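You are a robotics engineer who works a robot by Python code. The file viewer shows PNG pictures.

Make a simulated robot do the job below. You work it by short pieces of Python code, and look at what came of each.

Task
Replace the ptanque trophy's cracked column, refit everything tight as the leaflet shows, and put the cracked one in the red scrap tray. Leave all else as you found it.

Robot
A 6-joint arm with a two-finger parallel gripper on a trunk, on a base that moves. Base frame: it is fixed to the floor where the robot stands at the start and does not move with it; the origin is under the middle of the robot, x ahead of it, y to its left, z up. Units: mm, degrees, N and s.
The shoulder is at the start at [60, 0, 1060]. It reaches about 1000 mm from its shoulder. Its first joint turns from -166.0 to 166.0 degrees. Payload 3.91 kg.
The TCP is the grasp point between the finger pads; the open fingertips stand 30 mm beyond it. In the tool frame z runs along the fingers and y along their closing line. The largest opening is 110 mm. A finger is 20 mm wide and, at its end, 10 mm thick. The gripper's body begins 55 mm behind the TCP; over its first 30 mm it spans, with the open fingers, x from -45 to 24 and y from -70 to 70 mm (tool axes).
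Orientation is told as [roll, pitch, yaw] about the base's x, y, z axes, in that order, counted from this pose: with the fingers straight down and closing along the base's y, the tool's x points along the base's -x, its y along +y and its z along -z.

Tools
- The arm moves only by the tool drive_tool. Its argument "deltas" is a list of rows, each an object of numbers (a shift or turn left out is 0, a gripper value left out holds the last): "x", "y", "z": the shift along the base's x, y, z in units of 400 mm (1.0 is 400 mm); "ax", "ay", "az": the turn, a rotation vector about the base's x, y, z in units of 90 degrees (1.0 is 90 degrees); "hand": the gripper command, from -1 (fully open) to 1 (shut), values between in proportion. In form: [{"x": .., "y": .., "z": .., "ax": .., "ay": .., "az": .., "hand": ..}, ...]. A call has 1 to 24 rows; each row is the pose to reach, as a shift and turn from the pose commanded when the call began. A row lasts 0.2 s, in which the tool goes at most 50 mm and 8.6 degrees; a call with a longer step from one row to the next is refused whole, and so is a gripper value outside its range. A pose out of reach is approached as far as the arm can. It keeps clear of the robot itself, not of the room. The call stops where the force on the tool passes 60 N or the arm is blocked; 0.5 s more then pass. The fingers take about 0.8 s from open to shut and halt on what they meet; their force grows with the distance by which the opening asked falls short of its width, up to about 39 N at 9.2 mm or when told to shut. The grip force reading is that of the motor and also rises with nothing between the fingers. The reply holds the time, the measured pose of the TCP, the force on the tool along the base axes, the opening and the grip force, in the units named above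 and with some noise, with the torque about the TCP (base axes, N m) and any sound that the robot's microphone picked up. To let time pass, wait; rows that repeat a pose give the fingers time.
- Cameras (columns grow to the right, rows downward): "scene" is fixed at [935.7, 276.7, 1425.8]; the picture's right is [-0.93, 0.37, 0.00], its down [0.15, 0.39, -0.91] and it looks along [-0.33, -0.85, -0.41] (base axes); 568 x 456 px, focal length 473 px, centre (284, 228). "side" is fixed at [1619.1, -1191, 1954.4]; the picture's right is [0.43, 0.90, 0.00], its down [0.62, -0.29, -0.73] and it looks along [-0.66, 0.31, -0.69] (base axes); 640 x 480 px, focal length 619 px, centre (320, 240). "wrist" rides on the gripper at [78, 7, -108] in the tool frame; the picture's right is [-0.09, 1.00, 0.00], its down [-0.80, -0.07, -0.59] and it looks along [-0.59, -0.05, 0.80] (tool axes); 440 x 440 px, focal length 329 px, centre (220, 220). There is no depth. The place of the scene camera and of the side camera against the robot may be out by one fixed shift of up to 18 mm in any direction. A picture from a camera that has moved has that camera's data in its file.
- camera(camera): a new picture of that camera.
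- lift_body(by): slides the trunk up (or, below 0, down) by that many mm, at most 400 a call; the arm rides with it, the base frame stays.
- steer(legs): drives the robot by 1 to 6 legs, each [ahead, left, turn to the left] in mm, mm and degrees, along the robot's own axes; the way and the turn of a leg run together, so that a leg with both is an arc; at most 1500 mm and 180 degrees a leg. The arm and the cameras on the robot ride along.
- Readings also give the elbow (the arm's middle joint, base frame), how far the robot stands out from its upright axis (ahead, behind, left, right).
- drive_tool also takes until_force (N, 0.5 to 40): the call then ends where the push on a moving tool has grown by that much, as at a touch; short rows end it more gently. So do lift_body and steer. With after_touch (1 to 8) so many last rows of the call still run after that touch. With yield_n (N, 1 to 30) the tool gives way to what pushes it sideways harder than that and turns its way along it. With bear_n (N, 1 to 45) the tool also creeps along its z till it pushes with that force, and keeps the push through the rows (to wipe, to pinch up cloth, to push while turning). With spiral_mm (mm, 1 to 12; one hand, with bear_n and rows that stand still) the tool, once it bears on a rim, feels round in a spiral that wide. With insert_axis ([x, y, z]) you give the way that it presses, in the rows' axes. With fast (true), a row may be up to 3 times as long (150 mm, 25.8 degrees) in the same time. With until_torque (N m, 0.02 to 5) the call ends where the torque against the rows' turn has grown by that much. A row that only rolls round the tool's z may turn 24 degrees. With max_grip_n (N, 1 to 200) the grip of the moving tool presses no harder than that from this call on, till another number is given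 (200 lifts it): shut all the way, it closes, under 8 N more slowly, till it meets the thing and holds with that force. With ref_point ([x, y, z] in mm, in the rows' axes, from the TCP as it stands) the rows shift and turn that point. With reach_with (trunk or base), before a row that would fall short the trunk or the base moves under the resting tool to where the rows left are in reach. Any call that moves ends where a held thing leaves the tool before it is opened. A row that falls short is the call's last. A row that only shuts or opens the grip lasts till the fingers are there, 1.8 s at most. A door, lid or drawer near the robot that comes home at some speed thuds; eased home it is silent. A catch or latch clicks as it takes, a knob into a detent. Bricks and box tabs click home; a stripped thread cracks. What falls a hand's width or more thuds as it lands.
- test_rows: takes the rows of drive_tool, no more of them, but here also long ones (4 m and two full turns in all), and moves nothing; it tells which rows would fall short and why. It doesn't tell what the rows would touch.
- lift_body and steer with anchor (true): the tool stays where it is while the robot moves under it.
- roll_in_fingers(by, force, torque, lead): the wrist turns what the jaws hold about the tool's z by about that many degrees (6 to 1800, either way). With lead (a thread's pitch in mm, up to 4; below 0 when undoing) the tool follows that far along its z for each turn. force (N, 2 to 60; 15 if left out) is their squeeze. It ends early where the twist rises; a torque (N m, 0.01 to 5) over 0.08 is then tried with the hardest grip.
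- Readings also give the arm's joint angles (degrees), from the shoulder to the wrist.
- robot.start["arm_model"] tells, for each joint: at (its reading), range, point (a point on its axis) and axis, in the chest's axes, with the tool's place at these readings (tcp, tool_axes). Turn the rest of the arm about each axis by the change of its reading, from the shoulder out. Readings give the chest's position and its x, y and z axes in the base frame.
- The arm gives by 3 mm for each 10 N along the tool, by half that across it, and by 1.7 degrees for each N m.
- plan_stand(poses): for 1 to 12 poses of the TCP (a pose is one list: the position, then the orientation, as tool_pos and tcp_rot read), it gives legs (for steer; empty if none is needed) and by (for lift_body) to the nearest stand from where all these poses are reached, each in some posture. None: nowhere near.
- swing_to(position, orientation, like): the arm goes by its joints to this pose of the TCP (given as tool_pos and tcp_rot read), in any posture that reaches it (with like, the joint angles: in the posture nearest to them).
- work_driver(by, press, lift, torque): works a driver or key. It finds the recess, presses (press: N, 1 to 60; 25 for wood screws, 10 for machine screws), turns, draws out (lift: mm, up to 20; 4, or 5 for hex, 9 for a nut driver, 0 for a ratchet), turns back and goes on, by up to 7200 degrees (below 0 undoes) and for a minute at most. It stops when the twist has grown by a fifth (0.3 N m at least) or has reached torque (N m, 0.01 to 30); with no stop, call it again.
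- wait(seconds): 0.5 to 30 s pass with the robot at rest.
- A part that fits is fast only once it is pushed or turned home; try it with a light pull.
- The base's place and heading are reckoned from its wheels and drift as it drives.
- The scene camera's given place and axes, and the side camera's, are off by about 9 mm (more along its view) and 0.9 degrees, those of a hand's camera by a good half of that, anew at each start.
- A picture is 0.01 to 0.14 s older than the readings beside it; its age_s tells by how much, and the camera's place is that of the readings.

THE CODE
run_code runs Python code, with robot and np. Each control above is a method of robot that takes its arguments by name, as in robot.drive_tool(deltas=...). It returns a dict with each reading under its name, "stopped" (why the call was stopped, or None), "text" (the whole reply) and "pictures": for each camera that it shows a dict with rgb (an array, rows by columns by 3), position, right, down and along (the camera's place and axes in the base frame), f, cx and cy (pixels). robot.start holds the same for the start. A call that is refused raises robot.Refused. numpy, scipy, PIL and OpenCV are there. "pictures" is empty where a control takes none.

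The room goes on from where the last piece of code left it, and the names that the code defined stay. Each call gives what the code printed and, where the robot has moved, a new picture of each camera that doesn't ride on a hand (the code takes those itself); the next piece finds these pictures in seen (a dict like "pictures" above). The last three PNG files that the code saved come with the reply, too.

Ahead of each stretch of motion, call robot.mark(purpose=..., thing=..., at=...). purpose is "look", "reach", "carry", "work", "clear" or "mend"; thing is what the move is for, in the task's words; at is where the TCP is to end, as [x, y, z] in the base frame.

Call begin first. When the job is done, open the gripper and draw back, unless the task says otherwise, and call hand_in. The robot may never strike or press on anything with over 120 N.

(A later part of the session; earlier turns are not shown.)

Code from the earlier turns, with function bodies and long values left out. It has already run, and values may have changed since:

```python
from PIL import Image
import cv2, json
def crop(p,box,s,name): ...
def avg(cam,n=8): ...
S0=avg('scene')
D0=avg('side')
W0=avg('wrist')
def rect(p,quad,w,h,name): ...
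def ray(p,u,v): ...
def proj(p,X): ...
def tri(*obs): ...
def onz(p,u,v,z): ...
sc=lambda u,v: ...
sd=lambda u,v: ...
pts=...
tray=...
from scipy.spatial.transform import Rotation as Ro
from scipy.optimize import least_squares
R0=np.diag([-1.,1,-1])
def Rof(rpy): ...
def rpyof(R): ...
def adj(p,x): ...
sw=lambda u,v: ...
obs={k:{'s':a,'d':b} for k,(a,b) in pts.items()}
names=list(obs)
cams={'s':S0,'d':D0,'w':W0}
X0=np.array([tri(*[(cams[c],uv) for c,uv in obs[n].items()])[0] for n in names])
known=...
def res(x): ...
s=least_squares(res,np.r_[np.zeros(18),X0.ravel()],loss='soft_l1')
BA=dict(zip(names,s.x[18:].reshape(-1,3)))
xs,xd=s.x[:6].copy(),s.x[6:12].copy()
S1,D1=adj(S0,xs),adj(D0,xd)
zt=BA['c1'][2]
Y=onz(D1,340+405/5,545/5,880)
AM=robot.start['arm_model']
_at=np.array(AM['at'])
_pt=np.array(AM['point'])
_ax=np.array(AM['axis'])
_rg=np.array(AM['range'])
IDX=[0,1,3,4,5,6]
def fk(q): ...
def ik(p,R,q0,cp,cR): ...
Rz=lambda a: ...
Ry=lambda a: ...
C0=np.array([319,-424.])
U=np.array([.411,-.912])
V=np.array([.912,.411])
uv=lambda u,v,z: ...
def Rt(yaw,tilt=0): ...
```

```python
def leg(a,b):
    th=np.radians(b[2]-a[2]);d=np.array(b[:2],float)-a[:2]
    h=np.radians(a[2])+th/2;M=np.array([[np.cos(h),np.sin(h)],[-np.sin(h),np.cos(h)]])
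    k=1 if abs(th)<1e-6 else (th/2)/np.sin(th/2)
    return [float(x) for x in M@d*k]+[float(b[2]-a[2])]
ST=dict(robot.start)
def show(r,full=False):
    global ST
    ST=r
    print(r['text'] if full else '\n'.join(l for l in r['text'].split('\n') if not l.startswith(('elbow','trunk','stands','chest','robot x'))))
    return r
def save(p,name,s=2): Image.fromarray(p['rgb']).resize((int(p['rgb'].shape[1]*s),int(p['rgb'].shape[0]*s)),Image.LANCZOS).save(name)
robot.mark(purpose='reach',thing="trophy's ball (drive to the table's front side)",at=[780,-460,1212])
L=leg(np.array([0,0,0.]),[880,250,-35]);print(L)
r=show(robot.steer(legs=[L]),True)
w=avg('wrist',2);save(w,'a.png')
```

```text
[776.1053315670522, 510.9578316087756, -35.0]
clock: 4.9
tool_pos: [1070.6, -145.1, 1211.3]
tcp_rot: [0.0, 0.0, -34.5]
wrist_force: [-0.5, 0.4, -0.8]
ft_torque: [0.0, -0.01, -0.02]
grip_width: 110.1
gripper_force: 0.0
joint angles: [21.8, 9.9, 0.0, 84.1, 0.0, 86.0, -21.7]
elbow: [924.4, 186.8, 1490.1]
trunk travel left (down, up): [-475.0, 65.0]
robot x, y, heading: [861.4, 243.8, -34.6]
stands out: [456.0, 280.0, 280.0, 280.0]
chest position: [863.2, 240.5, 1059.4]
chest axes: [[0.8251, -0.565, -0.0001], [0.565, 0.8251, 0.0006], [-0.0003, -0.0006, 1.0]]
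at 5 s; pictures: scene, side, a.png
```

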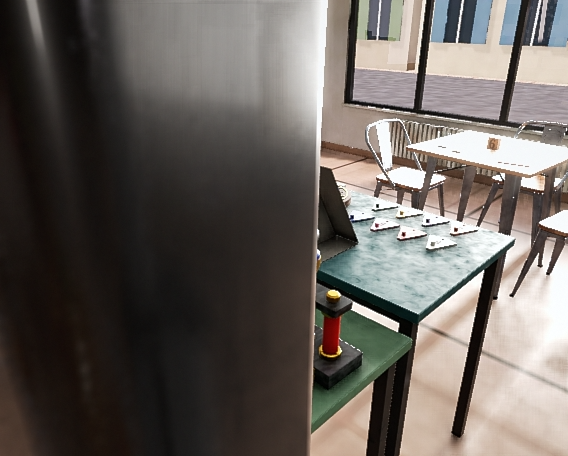

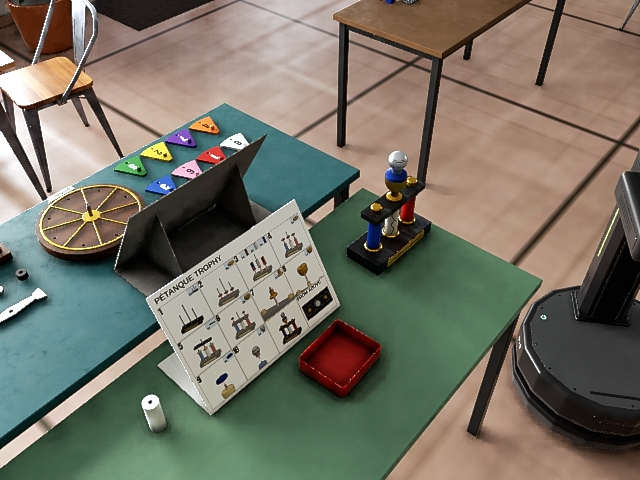

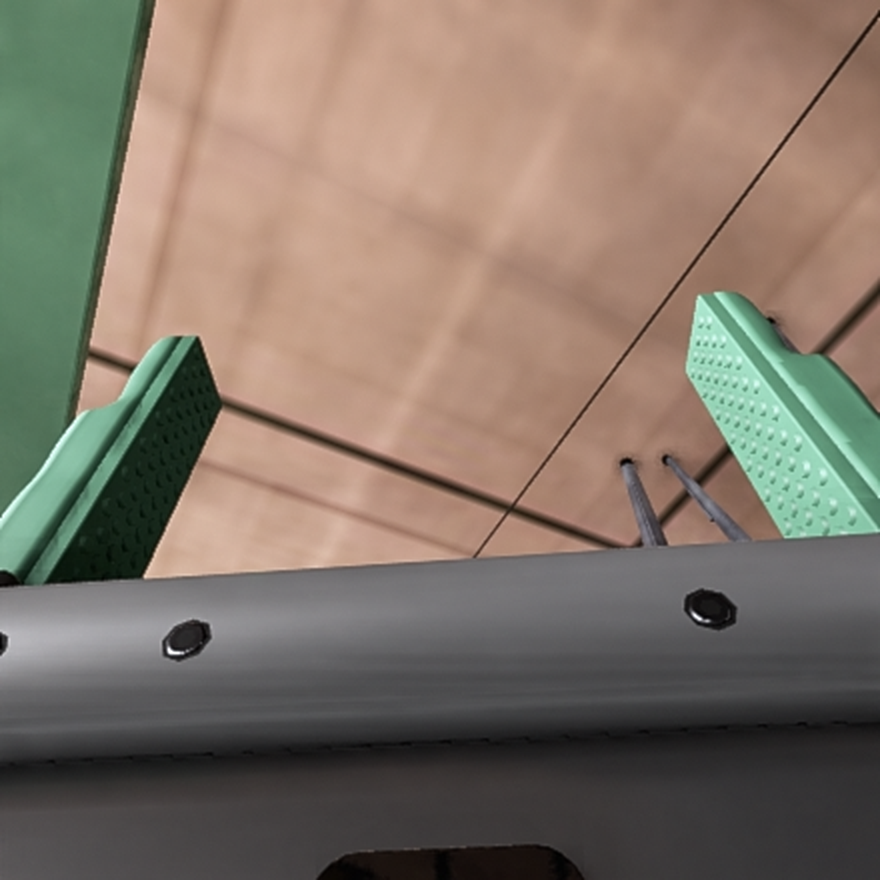

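```python
print([onz(w,*a,0) for a in [(313,231),(333,230),(386,160)]],[onz(w,*a,757) for a in [(74,0),(36,208)]])
a=np.array(ST['robot x, y, heading']);b=np.array([1345,-200,-115.]);c=np.r_[uv(430,795,0)[:2],-156.5]
L=[leg(a,b),leg(b,c)];print(L,c)
ch=onz(w,313,231,0)
assert np.linalg.norm(ch[:2]-b[:2])>550
r=show(robot.steer(legs=L),True)
W1=avg('wrist',4);save(W1,'a.png')
```

```text
[array([2119.1, -395.2,    0. ]), array([2178.4, -313.2,    0. ]), array([1973.9,   54.2,    0. ])] [array([ 898. , -273.1,  757. ]), array([1064.5, -636. ,  757. ])]
[[603.3684836355957, 380.8058173021282, -80.4], [297.39562901686713, 123.2996637661931, -41.5]] [1220.8 -489.4 -156.5]
clock: 10.6
tool_pos: [1089.7, -195.7, 1213.0]
tcp_rot: [0.0, 0.1, -46.8]
wrist_force: [-0.7, 0.8, -0.1]
ft_torque: [0.01, -0.02, -0.02]
grip_width: 110.1
gripper_force: 0.0
joint angles: [21.8, 9.9, 0.0, 84.1, 0.0, 86.0, -21.7]
elbow: [1021.2, 160.4, 1492.7]
trunk travel left (down, up): [-475.0, 65.0]
robot x, y, heading: [971.4, 226.4, -46.7]
stands out: [456.0, 280.0, 280.0, 280.0]
chest position: [969.8, 224.9, 1059.8]
chest axes: [[0.6857, -0.7279, -0.0003], [0.7279, 0.6857, 0.0004], [-0.0001, -0.0005, 1.0]]
stops so far: 1
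stopped in leg 1: the robot was blocked (the scanner: something stands in the base's way); the commanded pose is now the measured one
at 11 s; pictures: scene, side, a.png
```

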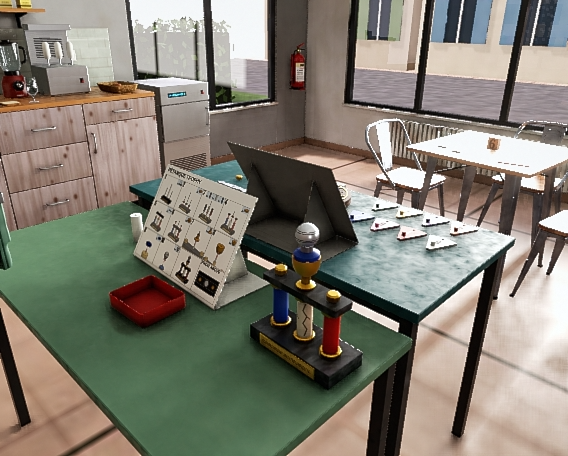

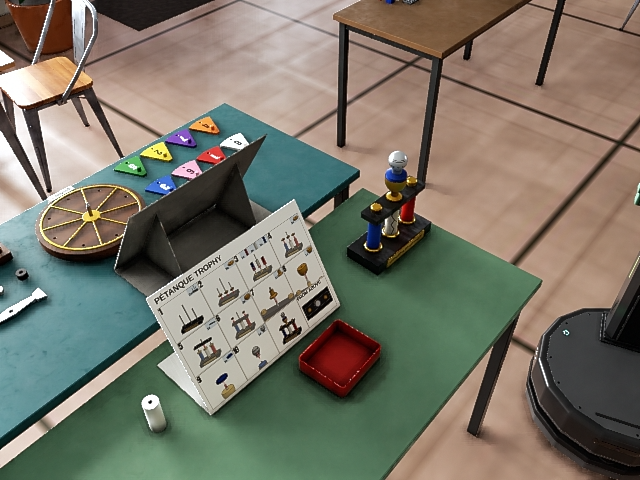

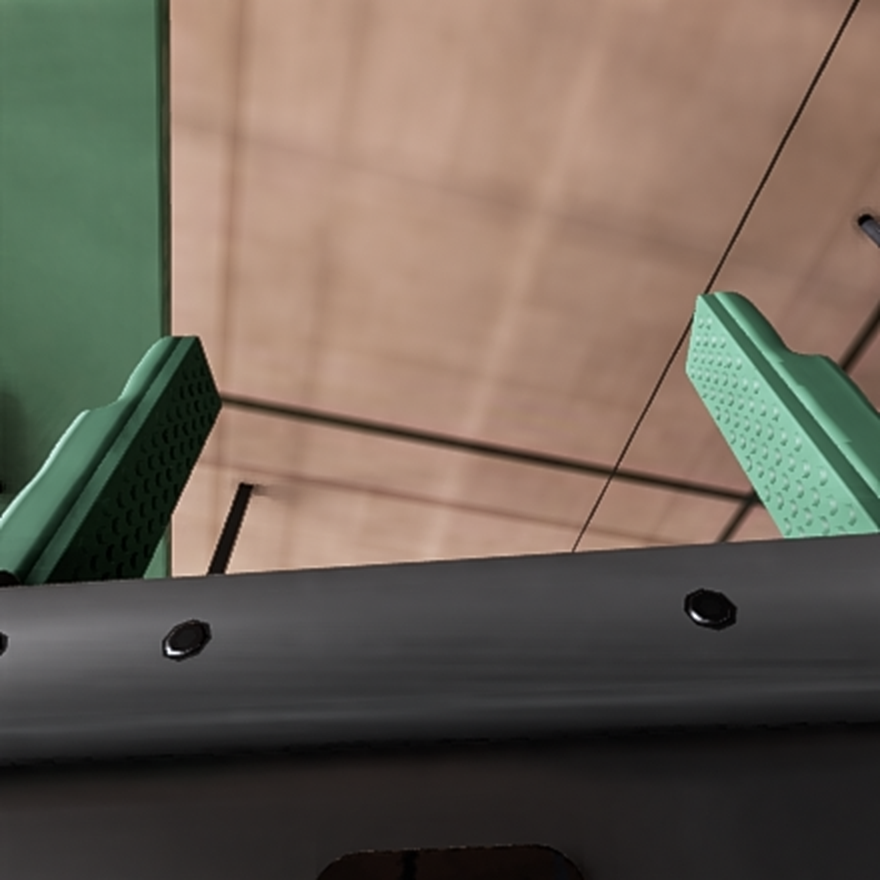

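```python
def topview(p,z,x0,x1,y0,y1,s):
    xs_,ys_=np.meshgrid(np.arange(x0,x1,s),np.arange(y1,y0,-s))
    Pn=np.stack([xs_,ys_,np.full_like(xs_,z,dtype=float)],-1).astype(float)
    q=proj(p,Pn).astype(np.float32)
    return cv2.remap(p['rgb'],q[...,0],q[...,1],cv2.INTER_CUBIC)
ims=[]
xw0=s.x[12:18].copy()
for p in (adj(W0,xw0),w,W1,adj(seen['side'],xd)):
    im=topview(p,0,500,2300,-1100,900,3).copy()
    T=lambda x,y:(int((x-500)/3),int((900-y)/3))
    cv2.circle(im,T(971,226),93,(255,0,0),1);cv2.circle(im,T(1221,-489),93,(0,0,255),1)
    for x in range(500,2300,500):
        for y in range(-1000,900,500): cv2.drawMarker(im,T(x,y),(255,255,0),cv2.MARKER_CROSS,8)
    ims.append(im)
Image.fromarray(np.vstack([np.hstack(ims[:2]),np.hstack(ims[2:])])).save('a.png')
crop(W0,(300,150,440,290),7,'b.png')
Wa=adj(W0,xw0)
print([onz(Wa,*a,0) for a in [(347.5,202),(353.5,263.5),(438,180),(217,130),(226,130)]])
crop(seen['side'],(440,250,640,480),4,'c.png')
```

```text
[array([1246.2,  345.3,    0. ]), array([1666.5,  438. ,    0. ]), array([1159.8,  743.1,    0. ]), array([ 832.9, -247.6,    0. ]), array([ 836.2, -210.3,    0. ])]
at 11 s; pictures: a.png, b.png, c.png
```

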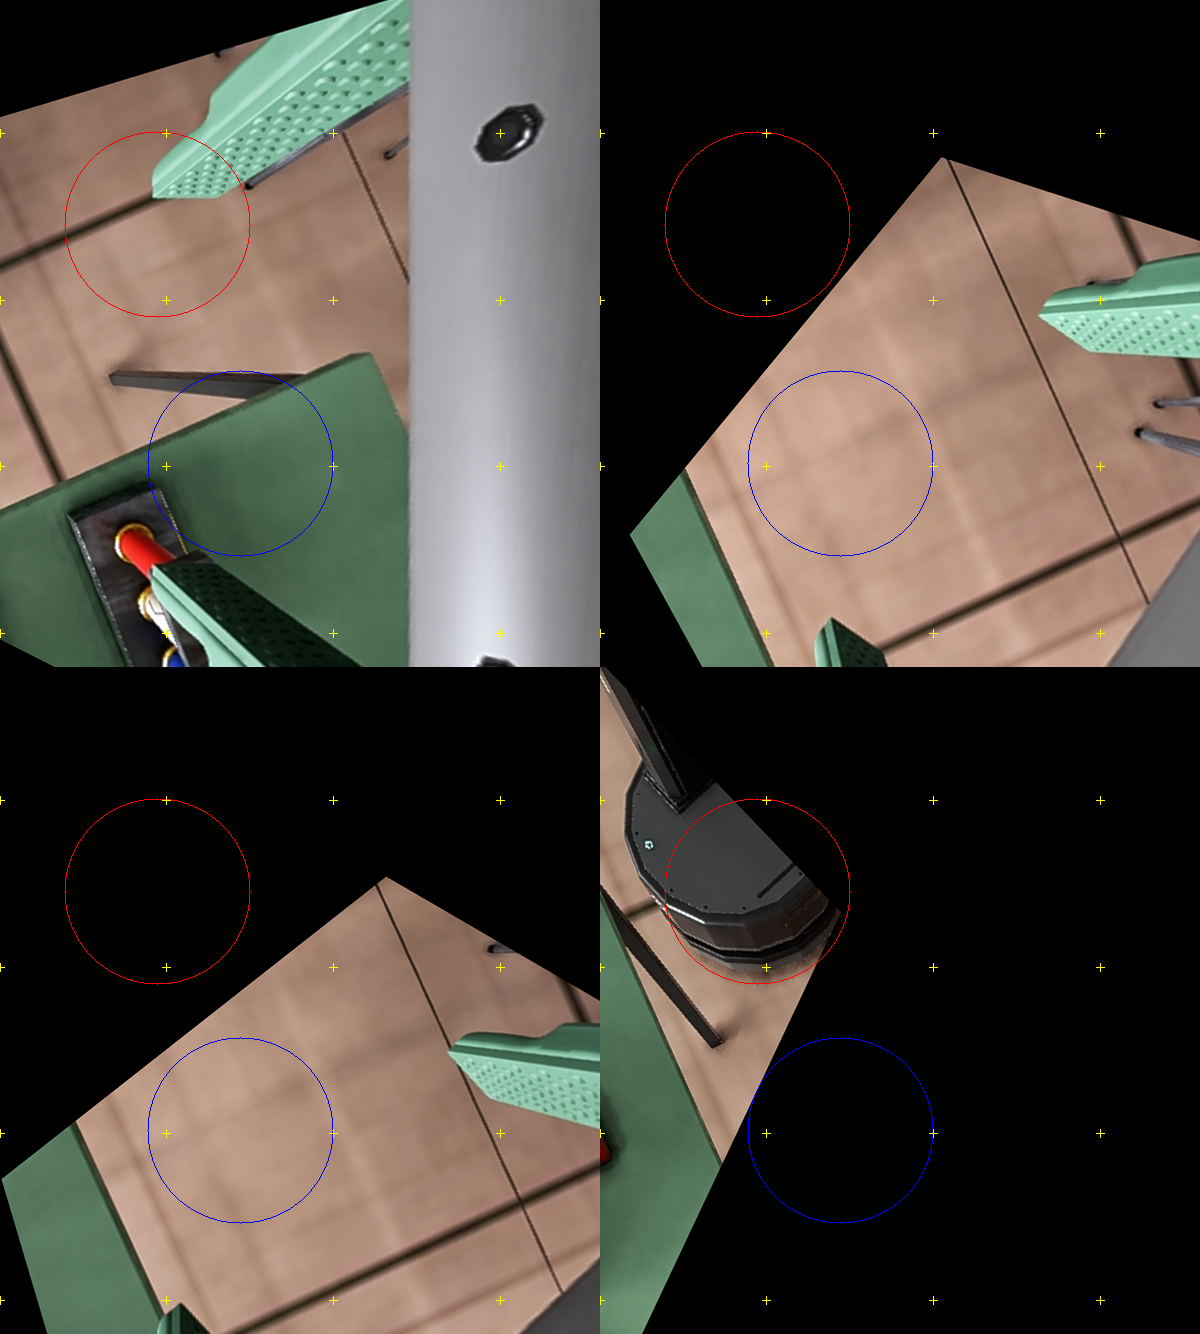

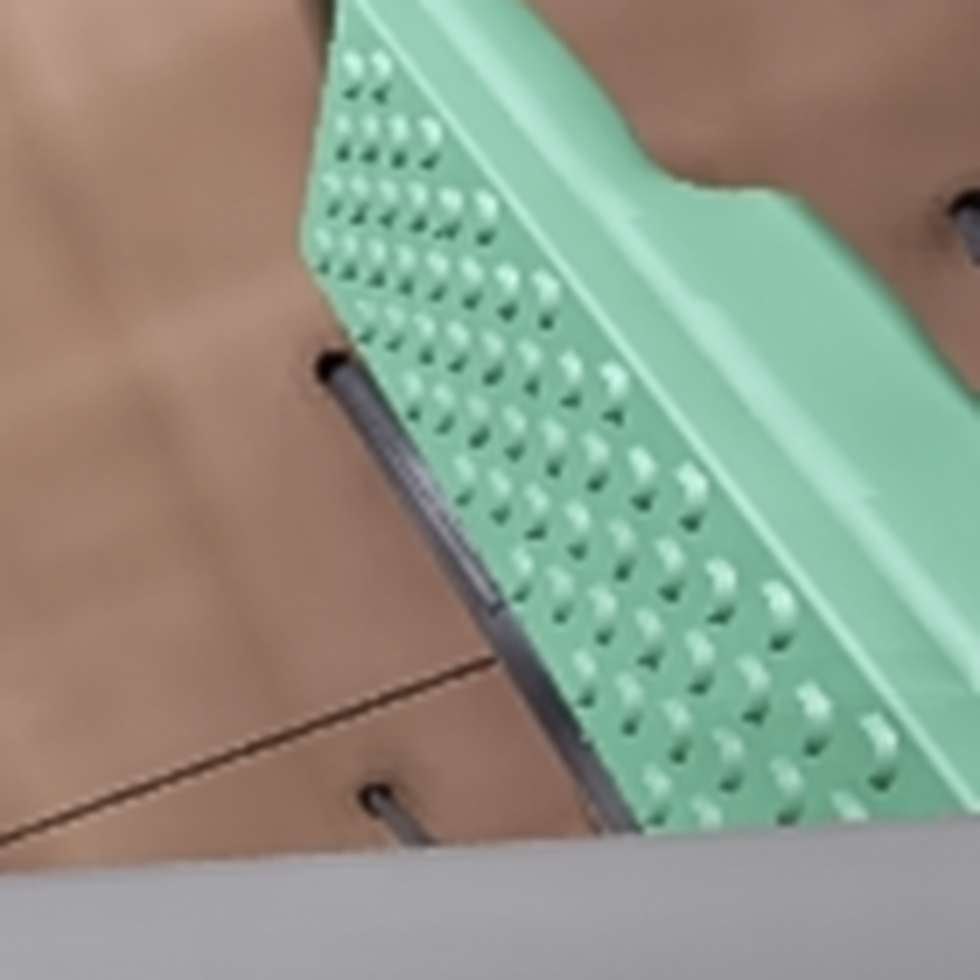

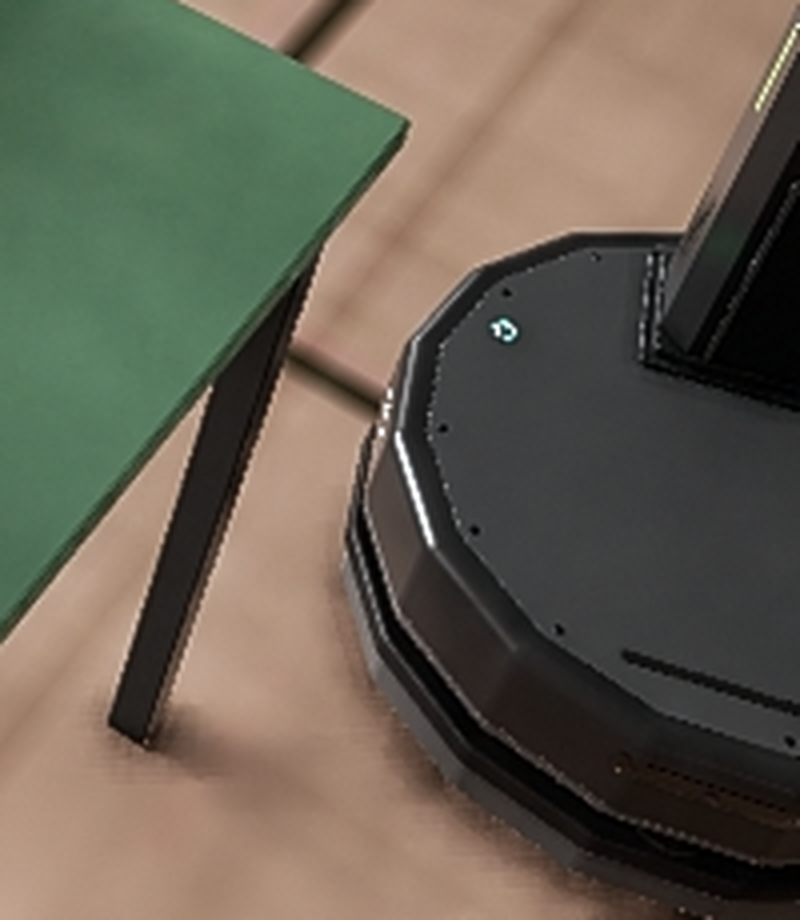

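```python
def simleg(a,l,n=40):
    p=np.array(a,float);out=[]
    for i in range(n):
        h=np.radians(p[2]+l[2]/n/2);p=p+[(l[0]*np.cos(h)-l[1]*np.sin(h))/n,(l[0]*np.sin(h)+l[1]*np.cos(h))/n,l[2]/n];out.append(p)
    return np.array(out)
way=[np.array(ST['robot x, y, heading']),np.array([1005,95,-50.]),np.array([1240,-190,-100.]),c]
L=[leg(a,b) for a,b in zip(way,way[1:])]
for a,l in zip(way,L):
    p=simleg(a,l);print(l,p[-1],[np.linalg.norm(p[:,:2]-o,axis=1).min().round() for o in ([1246,345],[860,-210])])
robot.mark(purpose='reach',thing="trophy's ball (drive to the table's front side)",at=[780,-460,1212])
r=show(robot.steer(legs=L),True)
W1=avg('wrist',4);save(W1,'a.png')
```

```text
[120.53099846350462, -62.227681543635, -3.299999999999997] [1005.   95.  -50.] [np.float64(300.0), np.float64(338.0)]
[347.01821946307666, 158.20145910680955, -50.0] [1240. -190. -100.] [np.float64(337.0), np.float64(338.0)]
[257.3416222209504, 177.36382482609199, -56.5] [1220.8 -489.4 -156.5] [np.float64(542.0), np.float64(383.0)]
clock: 16.8
tool_pos: [786.7, -476.6, 1212.7]
tcp_rot: [-0.1, 0.0, -153.6]
wrist_force: [0.0, 0.7, -0.5]
ft_torque: [0.0, 0.01, 0.02]
grip_width: 110.1
gripper_force: 0.0
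joint angles: [21.8, 9.9, 0.0, 84.1, 0.0, 86.0, -21.7]
elbow: [1147.9, -513.3, 1490.4]
trunk travel left (down, up): [-475.0, 65.0]
robot x, y, heading: [1228.3, -485.8, -153.3]
stands out: [456.0, 280.0, 280.0, 280.0]
chest position: [1226.0, -482.3, 1059.4]
chest axes: [[-0.8947, -0.4467, -0.0002], [0.4467, -0.8947, 0.0005], [-0.0004, 0.0004, 1.0]]
stops so far: 1
at 17 s; pictures: scene, side, a.png
```

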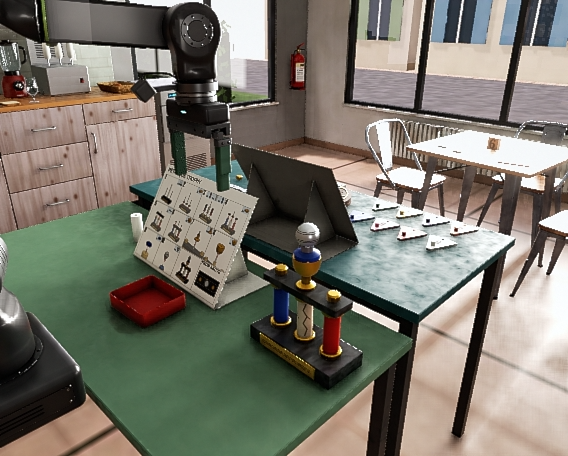

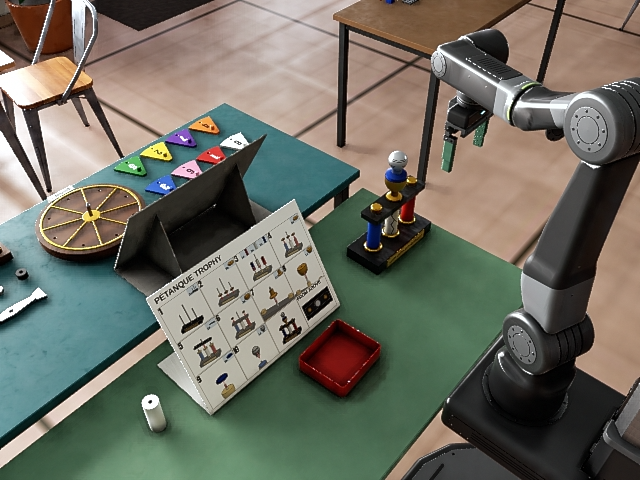

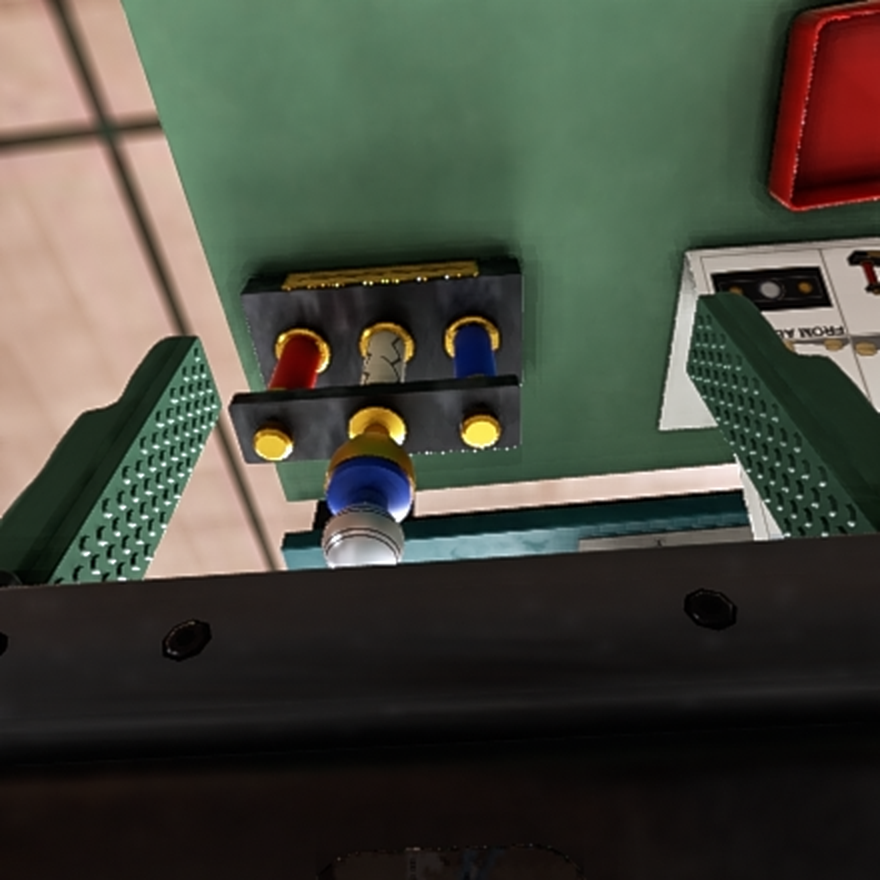

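```python
W1=avg('wrist',8);S2=avg('scene',6);D2=avg('side',6)
ST1=dict(ST)
def grid(p,box,s,name,step=10,marks=None):
    im=Image.fromarray(p['rgb'] if isinstance(p,dict) else p).crop(box);im=np.array(im.resize((int(im.width*s),int(im.height*s)),Image.BICUBIC))
    for x in range((box[0]//step+1)*step,box[2],step):
        X=int((x-box[0])*s);cv2.line(im,(X,0),(X,8),(255,255,255),1);cv2.putText(im,str(x),(X-12,20),0,.4,(255,255,0),1)
    for y in range((box[1]//step+1)*step,box[3],step):
        Y=int((y-box[1])*s);cv2.line(im,(0,Y),(8,Y),(255,255,255),1);cv2.putText(im,str(y),(10,Y+4),0,.4,(255,255,0),1)
    if marks is not None:
        for m in np.array(marks).reshape(-1,2): cv2.circle(im,(int(round((m[0]-box[0])*s-.5)),int(round((m[1]-box[1])*s-.5))),1,(255,0,255),-1)
    if name: Image.fromarray(im).save(name)
    return im
grid(W1,(105,120,275,290),7,'a.png')
Image.fromarray(np.hstack([grid(W0,(40,140,130,300),7,None),grid(W0,(330,130,420,290),7,None)])).save('b.png')
Image.fromarray(np.hstack([grid(S2,(125,60,245,210),6,None),grid(D2,(420,50,520,200),6,None)])).save('c.png')
Rtool=Rof(ST['tcp_rot']);Pt=np.array(ST['tool_pos'])
print(Rtool.T@(W1['position']-Pt),np.round([Rtool.T@W1[k] for k in('right','down','along')],4).tolist())
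print(proj(W1,Pt+np.array([[10,-55,30],[-10,-55,30],[10,55,30],[-10,55,30]])@Rtool.T))
```

```text
[  78.1    6.7 -107.5] [[-0.0885, 0.996, -0.0017], [-0.8006, -0.072, -0.5948], [-0.5926, -0.0513, 0.8039]]
[[101.  171.2]
 [113.  206.4]
 [339.4 151.8]
 [334.2 189.7]]
at 17 s; pictures: a.png, b.png, c.png
```

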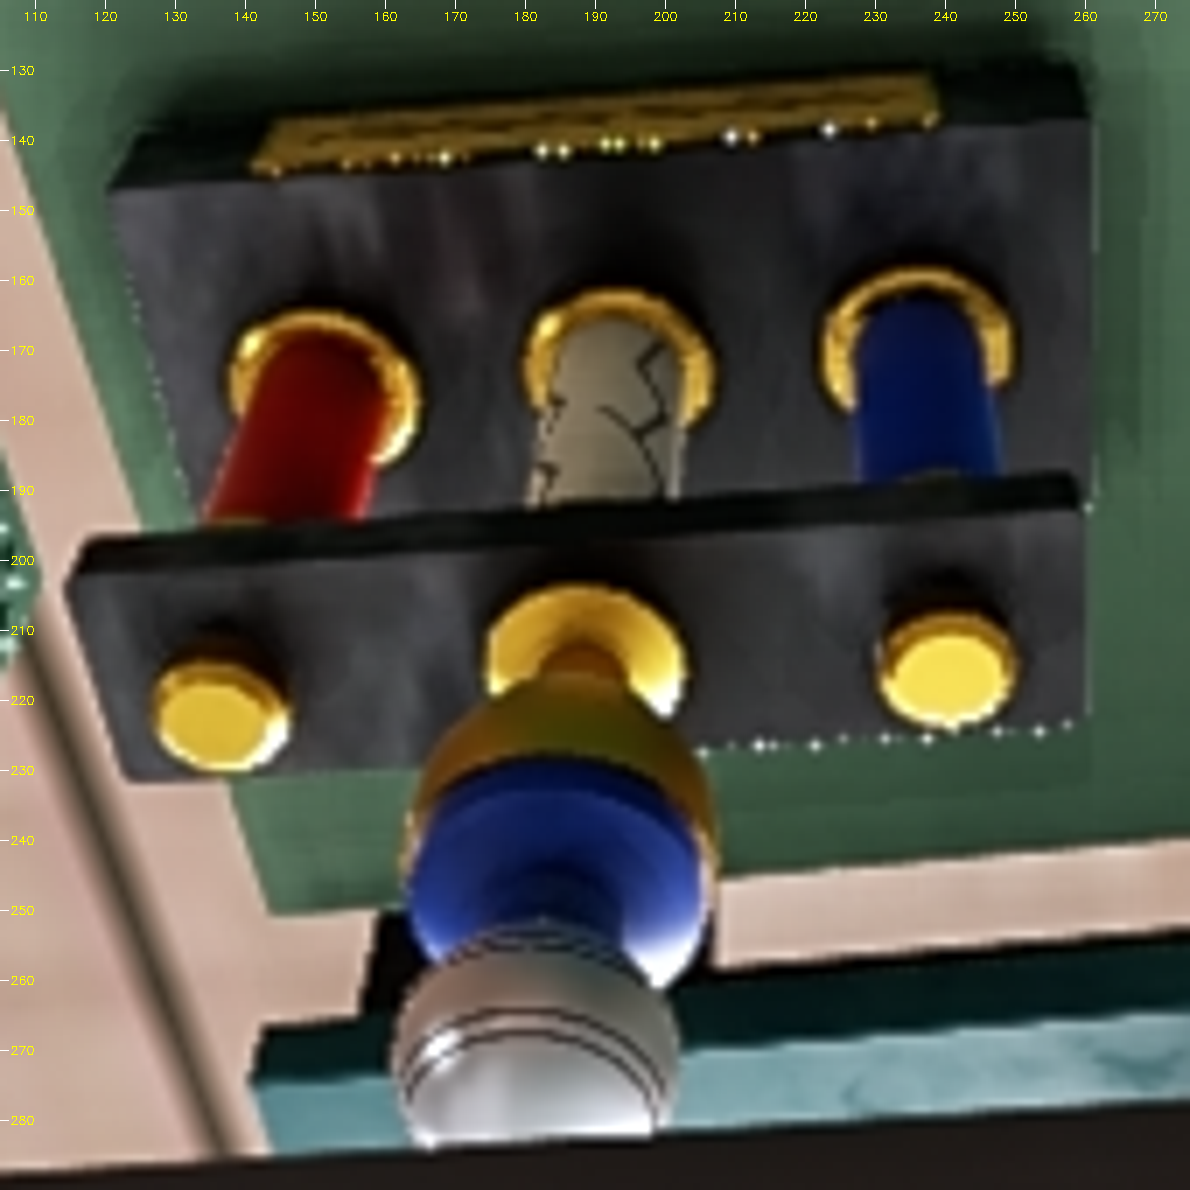

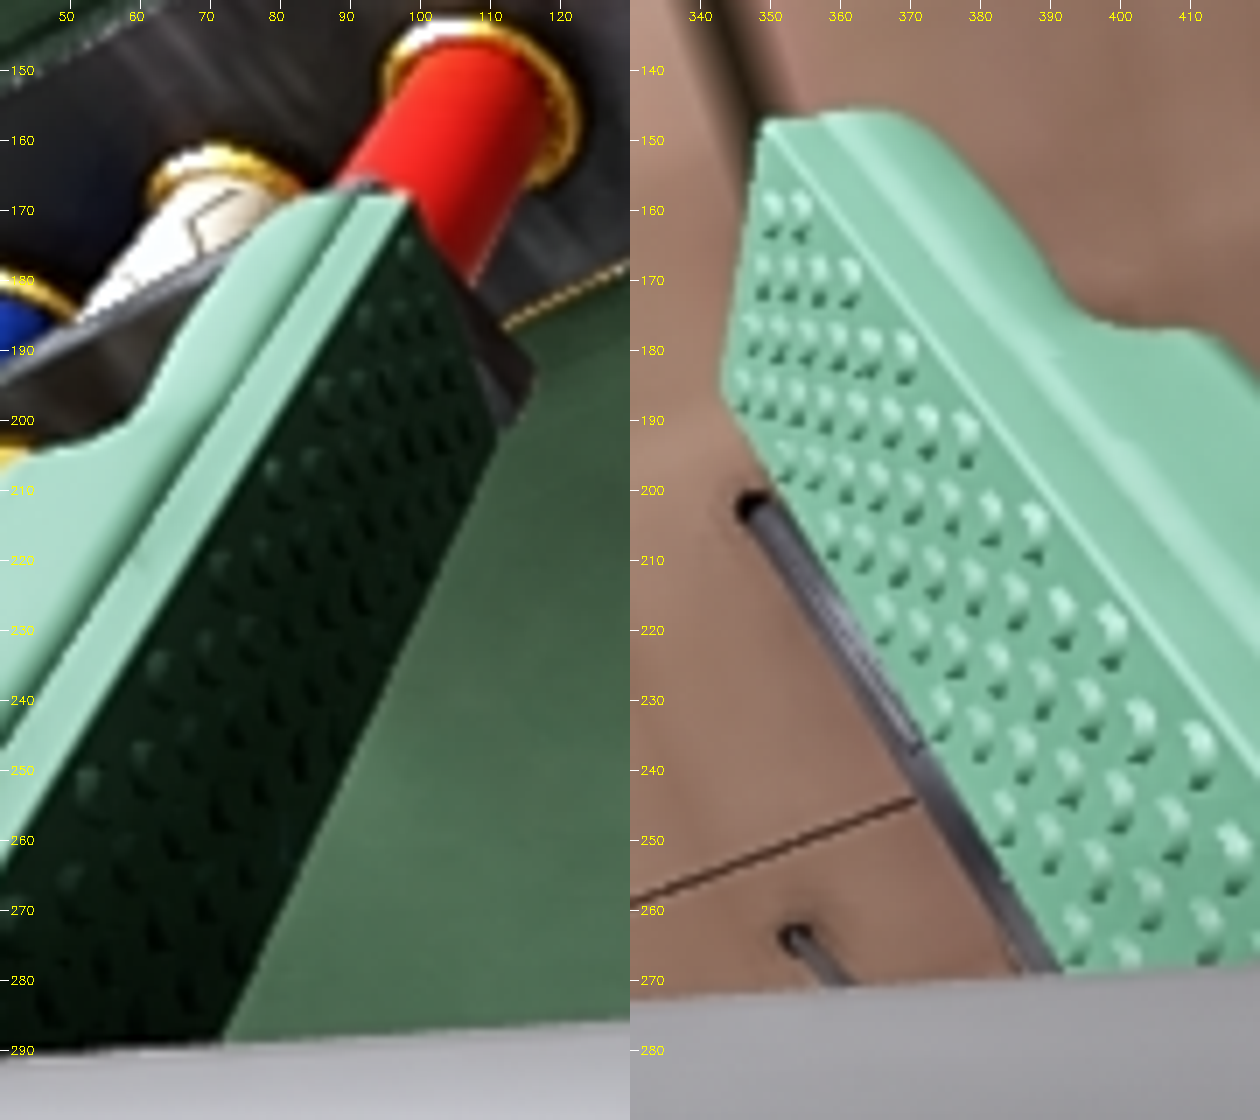

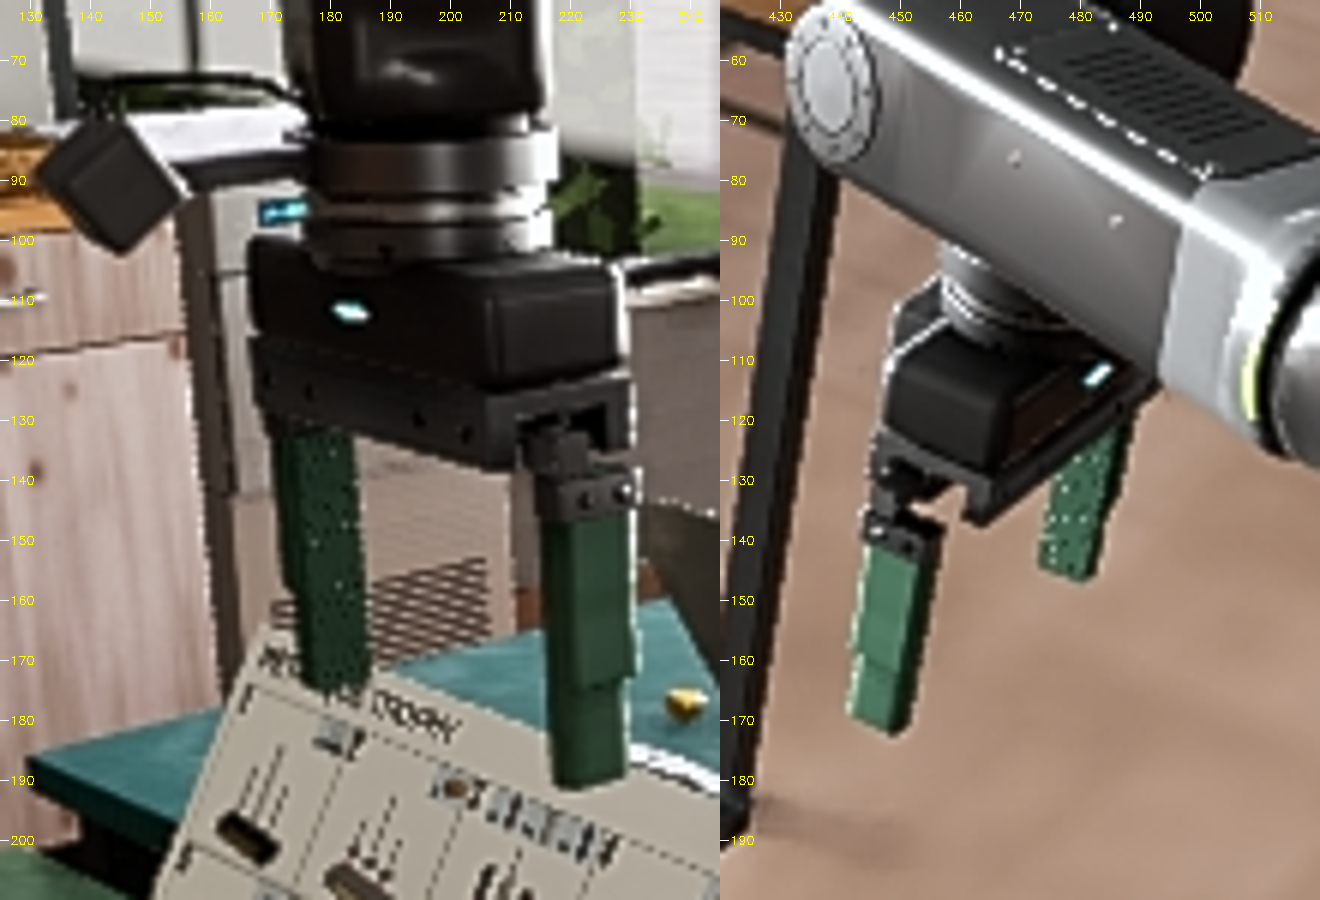

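```python
np.set_printoptions(precision=2,suppress=True,linewidth=170)
def camR(p):
    M=np.array([p['right'],p['down'],p['along']],float).T;u_,_,vt=np.linalg.svd(M);return u_@vt
w0=robot.start['pictures']['wrist'];Rs=Rof(robot.start['tcp_rot'])
MT=Rs.T@(w0['position']-robot.start['tool_pos']);MR=Rs.T@camR(w0);print(MT,MR)
def look(n=6):
    ps=[robot.camera(camera='wrist')['pictures']['wrist'] for _ in range(n)]
    Rs_=[camR(p)@MR.T for p in ps];Ps=[p['position']-R@MT for p,R in zip(ps,Rs_)]
    return dict(rgb=np.clip(np.mean([q['rgb'].astype(float) for q in ps],0),0,255).astype(np.uint8),P=np.mean(Ps,0),R=Ro.from_matrix(Rs_).mean().as_matrix(),sd=np.std(Ps,0),sdr=np.std([rpyof(R) for R in Rs_],0))
V1=look(12);print(V1['P'],rpyof(V1['R']),V1['sd'],V1['sdr'],ST['tool_pos'],ST['tcp_rot'])
def wcam(v,x=None):
    x=XW if x is None else x
    Rc=v['R']@Ro.from_rotvec(np.radians(x[3:6])).as_matrix()@MR
    return dict(rgb=v.get('rgb'),position=v['P']+v['R']@(MT+x[:3]),right=Rc[:,0],down=Rc[:,1],along=Rc[:,2],f=329.0*(1+(x[6] if len(x)>6 else 0)/100),cx=220.,cy=220.)
TOOL=dict(P=np.zeros(3),R=np.eye(3))
Image.fromarray(np.hstack([grid(W1,(0,150,130,300),6,None),grid(W1,(330,130,440,280),6,None)])).save('a.png')
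Image.fromarray(np.hstack([grid(w,(0,150,130,300),6,None),grid(w,(330,130,440,280),6,None)])).save('b.png')
```

```text
[  77.9     6.76 -108.26] [[-0.09 -0.8  -0.59]
 [ 1.   -0.07 -0.05]
 [ 0.   -0.6   0.8 ]]
[ 787.19 -476.68 1211.75] [   0.07    0.13 -153.62] [0. 0. 0.] [0. 0. 0.] [786.7, -476.6, 1212.7] [-0.1, 0.0, -153.6]
at 17 s; pictures: a.png, b.png
```

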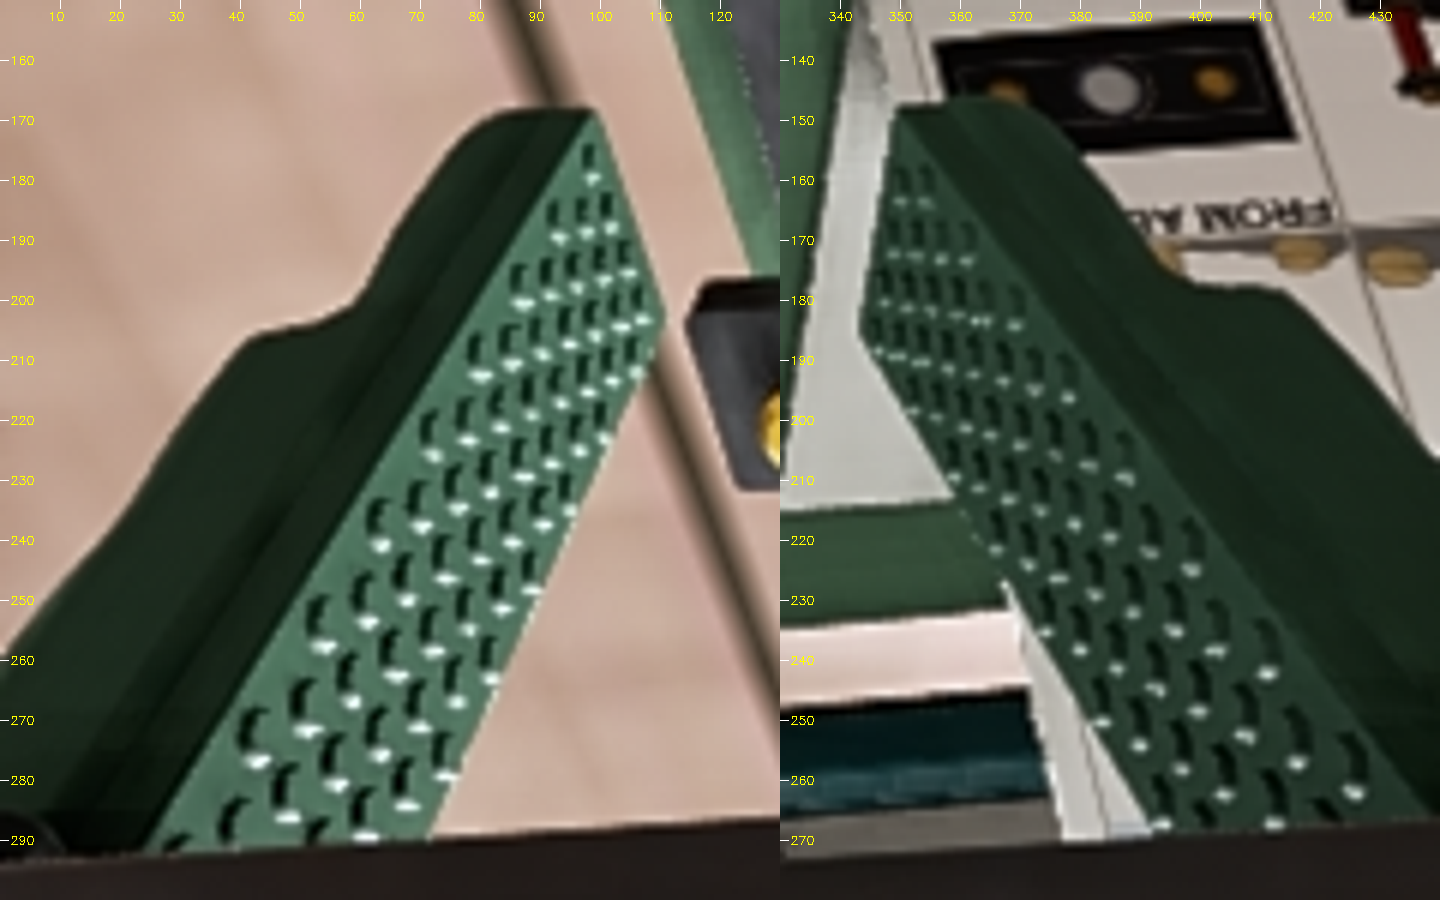

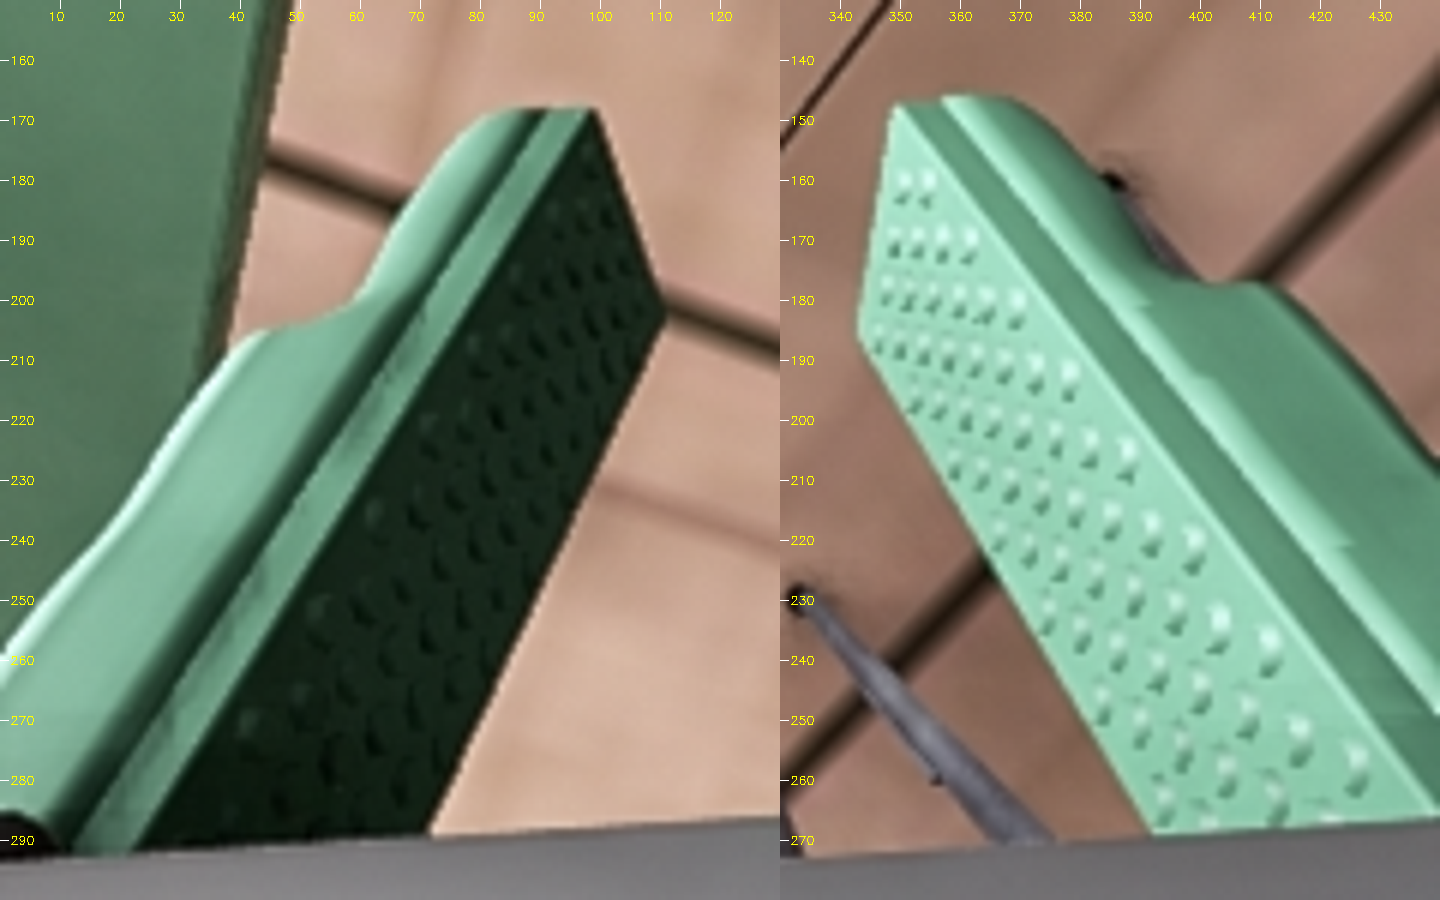

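```python
print(W0['position'],w0['position'])
def linedist(c,A,B,pt):
    a,b=proj(c,A),proj(c,B);n=np.array([b[1]-a[1],a[0]-b[0]]);return (np.array(pt)-a)@n/np.linalg.norm(n)
def fingres(x,g):
    c=wcam(TOOL,x);hw,yy,zz=10+g[0],55.05+g[1],30+g[2];r=[]
    for sx,sy,tip,pt in [(1,-1,(99.0,167.8),(24,291.5)),(-1,-1,(111.2,202.6),(71.5,290)),(1,1,(348.9,147.0),(440,265.5)),(-1,1,(342.7,186.3),(392.5,269))]:
        r+=list((proj(c,[sx*hw,sy*yy,zz])-tip)/.4);r.append(linedist(c,[sx*hw,sy*yy,zz],[sx*hw,sy*yy,-10],pt)/.5)
    for pt in [(0,295),(130,286.2),(330,273),(440,266.5)]: r.append(linedist(c,[24+g[3],-30,-55],[24+g[3],30,-55],pt)/.5)
    return r+[g[0]/.5,g[1]/.4,g[2]/.5,g[3]/2]+list(x[:3]/3)+list(x[3:6]/.4)+[x[6]/1.0]
s2=least_squares(lambda z:fingres(z[:7],z[7:]),np.zeros(11));print(s2.x,s2.fun)
print(np.sqrt(np.diag(np.linalg.inv(s2.jac.T@s2.jac))))
XW=s2.x[:7].copy()
c1=wcam(V1)
for n,a,z in [('nutR',(136.3,223.5),941),('nutB',(240.3,217),941),('ringR',(151.3,176),800),('ringW',(193.5,173.3),800),('ringB',(236.3,170.5),800),('ball',(182,272),1044),('stem',(188.7,215),929)]: print(n,onz(c1,*a,z))
```

```text
[ 311.1 -195.  1320.9] [ 311.1 -195.  1320.9]
[-3.37 -3.41  4.78 -0.57 -0.05 -0.26  0.38 -0.28  0.25 -0.04 -1.36] [ 0.38 -1.    0.32  0.16  1.79  0.03  0.1   0.57  0.54  0.2  -1.38 -0.12 -0.51  0.24  0.73 -0.52 -0.57  0.64 -0.08 -0.68 -1.12 -1.14  1.59 -1.43 -0.13 -0.66  0.38]
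[0.58 0.39 1.32 0.11 0.22 0.12 0.72 0.1  0.37 0.48 0.79]
nutR [ 550.28 -443.63  941.  ]
nutB [ 613.99 -576.61  941.  ]
ringR [ 548.33 -443.21  800.  ]
ringW [ 580.39 -510.76  800.  ]
ringB [ 612.75 -578.66  800.  ]
ball [ 583.99 -509.53 1044.  ]
stem [ 582.7 -510.1  929. ]
at 17 s; pictures: none, as the robot has not moved
```

```python
CP=V1['P'].copy();CR=V1['R'].copy()   # commanded pose as tracked
LOG=[]
H=lambda wd:float(np.clip(1-2*wd/110,-1,1))
def mkrows(way,step=36,astep=7.5,hand=None,hold=0,ease=True,hand_at=(0,1),hand0=None):
    """way: list of (P,R); smooth path through them from the commanded pose"""
    Ps=[CP]+[np.array(p,float) for p,_ in way];Rs_=[CR]
    for _,R in way: Rs_.append(Rs_[-1] if R is None else R)
    seg=[max(np.linalg.norm(b-a)/step,np.degrees(Ro.from_matrix(B@A.T).magnitude())/astep,1e-6) for a,b,A,B in zip(Ps,Ps[1:],Rs_,Rs_[1:])]
    T=np.r_[0,np.cumsum(seg)];n=max(1,int(np.ceil(T[-1]+(1 if ease and T[-1]>1.0 else 0)-1e-6)))
    wts=np.ones(n)
    if ease and n>2: wts[0]=wts[-1]=.5
    ts=np.cumsum(wts)/wts.sum()*T[-1];rows=[];poses=[]
    for j,t in enumerate(ts):
        i=min(np.searchsorted(T,t-1e-9)-1,len(seg)-1);i=max(i,0);f=(t-T[i])/seg[i]
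        p=Ps[i]+f*(Ps[i+1]-Ps[i]);R=Ro.from_rotvec(f*Ro.from_matrix(Rs_[i+1]@Rs_[i].T).as_rotvec()).as_matrix()@Rs_[i]
        d=(p-CP)/400;a=np.degrees(Ro.from_matrix(R@CR.T).as_rotvec())/90
        row=dict(x=d[0],y=d[1],z=d[2],ax=a[0],ay=a[1],az=a[2]);row={k:float(v) for k,v in row.items()}
        if hand is not None and (j+1)/n>=hand_at[0]: row['hand']=hand
        rows.append(row);poses.append((p,R))
    rows+=[dict(rows[-1]) for _ in range(hold)]
    return rows,poses
def brief(r):
    global ST
    ST=r;print('t',r['clock'],'pos',r['tool_pos'],'rot',r['tcp_rot'],'F',r['wrist_force'],'T',r['ft_torque'],'w',r['grip_width'],'gf',r['gripper_force'],'q',r['joint angles'])
    known=('clock','tool_pos','tcp_rot','wrist_force','ft_torque','grip_width','gripper_force','joint angles','elbow','trunk','robot x','stands out','chest','stops so far')
    ex=[l for l in r['text'].split('\n') if not l.startswith(known)]
    if ex: print('   ',' | '.join(ex))
    LOG.append({k:v for k,v in r.items() if k!='pictures'});return r
def sync():
    global CP,CR
    v=look(1);CP,CR=v['P'],v['R']
def go(way,step=36,astep=7.5,hand=None,hold=0,ease=True,hand_at=(0,1),**kw):
    global CP,CR
    rows,poses=mkrows(way,step,astep,hand,hold,ease,hand_at)
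    assert len(rows)<=24,len(rows)
    r=brief(robot.drive_tool(deltas=rows,**kw))
    if r['stopped'] or 'bear_n' in kw or 'yield_n' in kw: sync()
    else: CP,CR=poses[-1]
    return r
YAW=205.6
RV=Rt(YAW)
fw=np.array([np.cos(np.radians(YAW)),np.sin(np.radians(YAW)),0]);lf=np.array([-fw[1],fw[0],0]);up=np.array([0,0,1.])
B=np.array([583,-510,0.])
robot.mark(purpose='reach',thing="trophy's ball",at=[583,-510,1062])
r=go([(B-fw*85+up*1160,RV)])
print(list(r['pictures']))
V2=look();print(V2['P']-CP,rpyof(V2['R']))
r=go([(B+up*1118,RV)],hand=H(76))
V3=look();print(V3['P']-CP,rpyof(V3['R']))
grid(V2,(100,30,340,290),4.5,'a.png');grid(V3,(80,0,360,290),4,'b.png')
```

```text
t 18.7 pos [659.9, -474.4, 1162.5] rot [-0.1, 0.1, -154.4] F [0.6, 0.3, 0.1] T [-0.01, -0.03, -0.01] w 110.1 gf 0.0 q [23.2, 27.9, 0.0, 69.5, -0.1, 82.6, -22.1]
    joints allow a turn about the tool's z of: [190.0, -150.0]
[]
[0.78 0.03 2.84] [   0.06    0.21 -154.59]
t 19.9 pos [583.9, -510.1, 1120.5] rot [0.0, 0.2, -154.4] F [-0.2, 0.1, 0.4] T [0.03, 0.04, 0.0] w 76.1 gf 0.0 q [20.1, 39.2, 0.0, 58.5, -0.1, 82.4, -19.0]
    joints allow a turn about the tool's z of: [190.0, -150.0]
[ 1.54 -1.78  2.88] [   0.05    0.4  -154.43]
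at 20 s; pictures: scene, side, a.png, b.png
```

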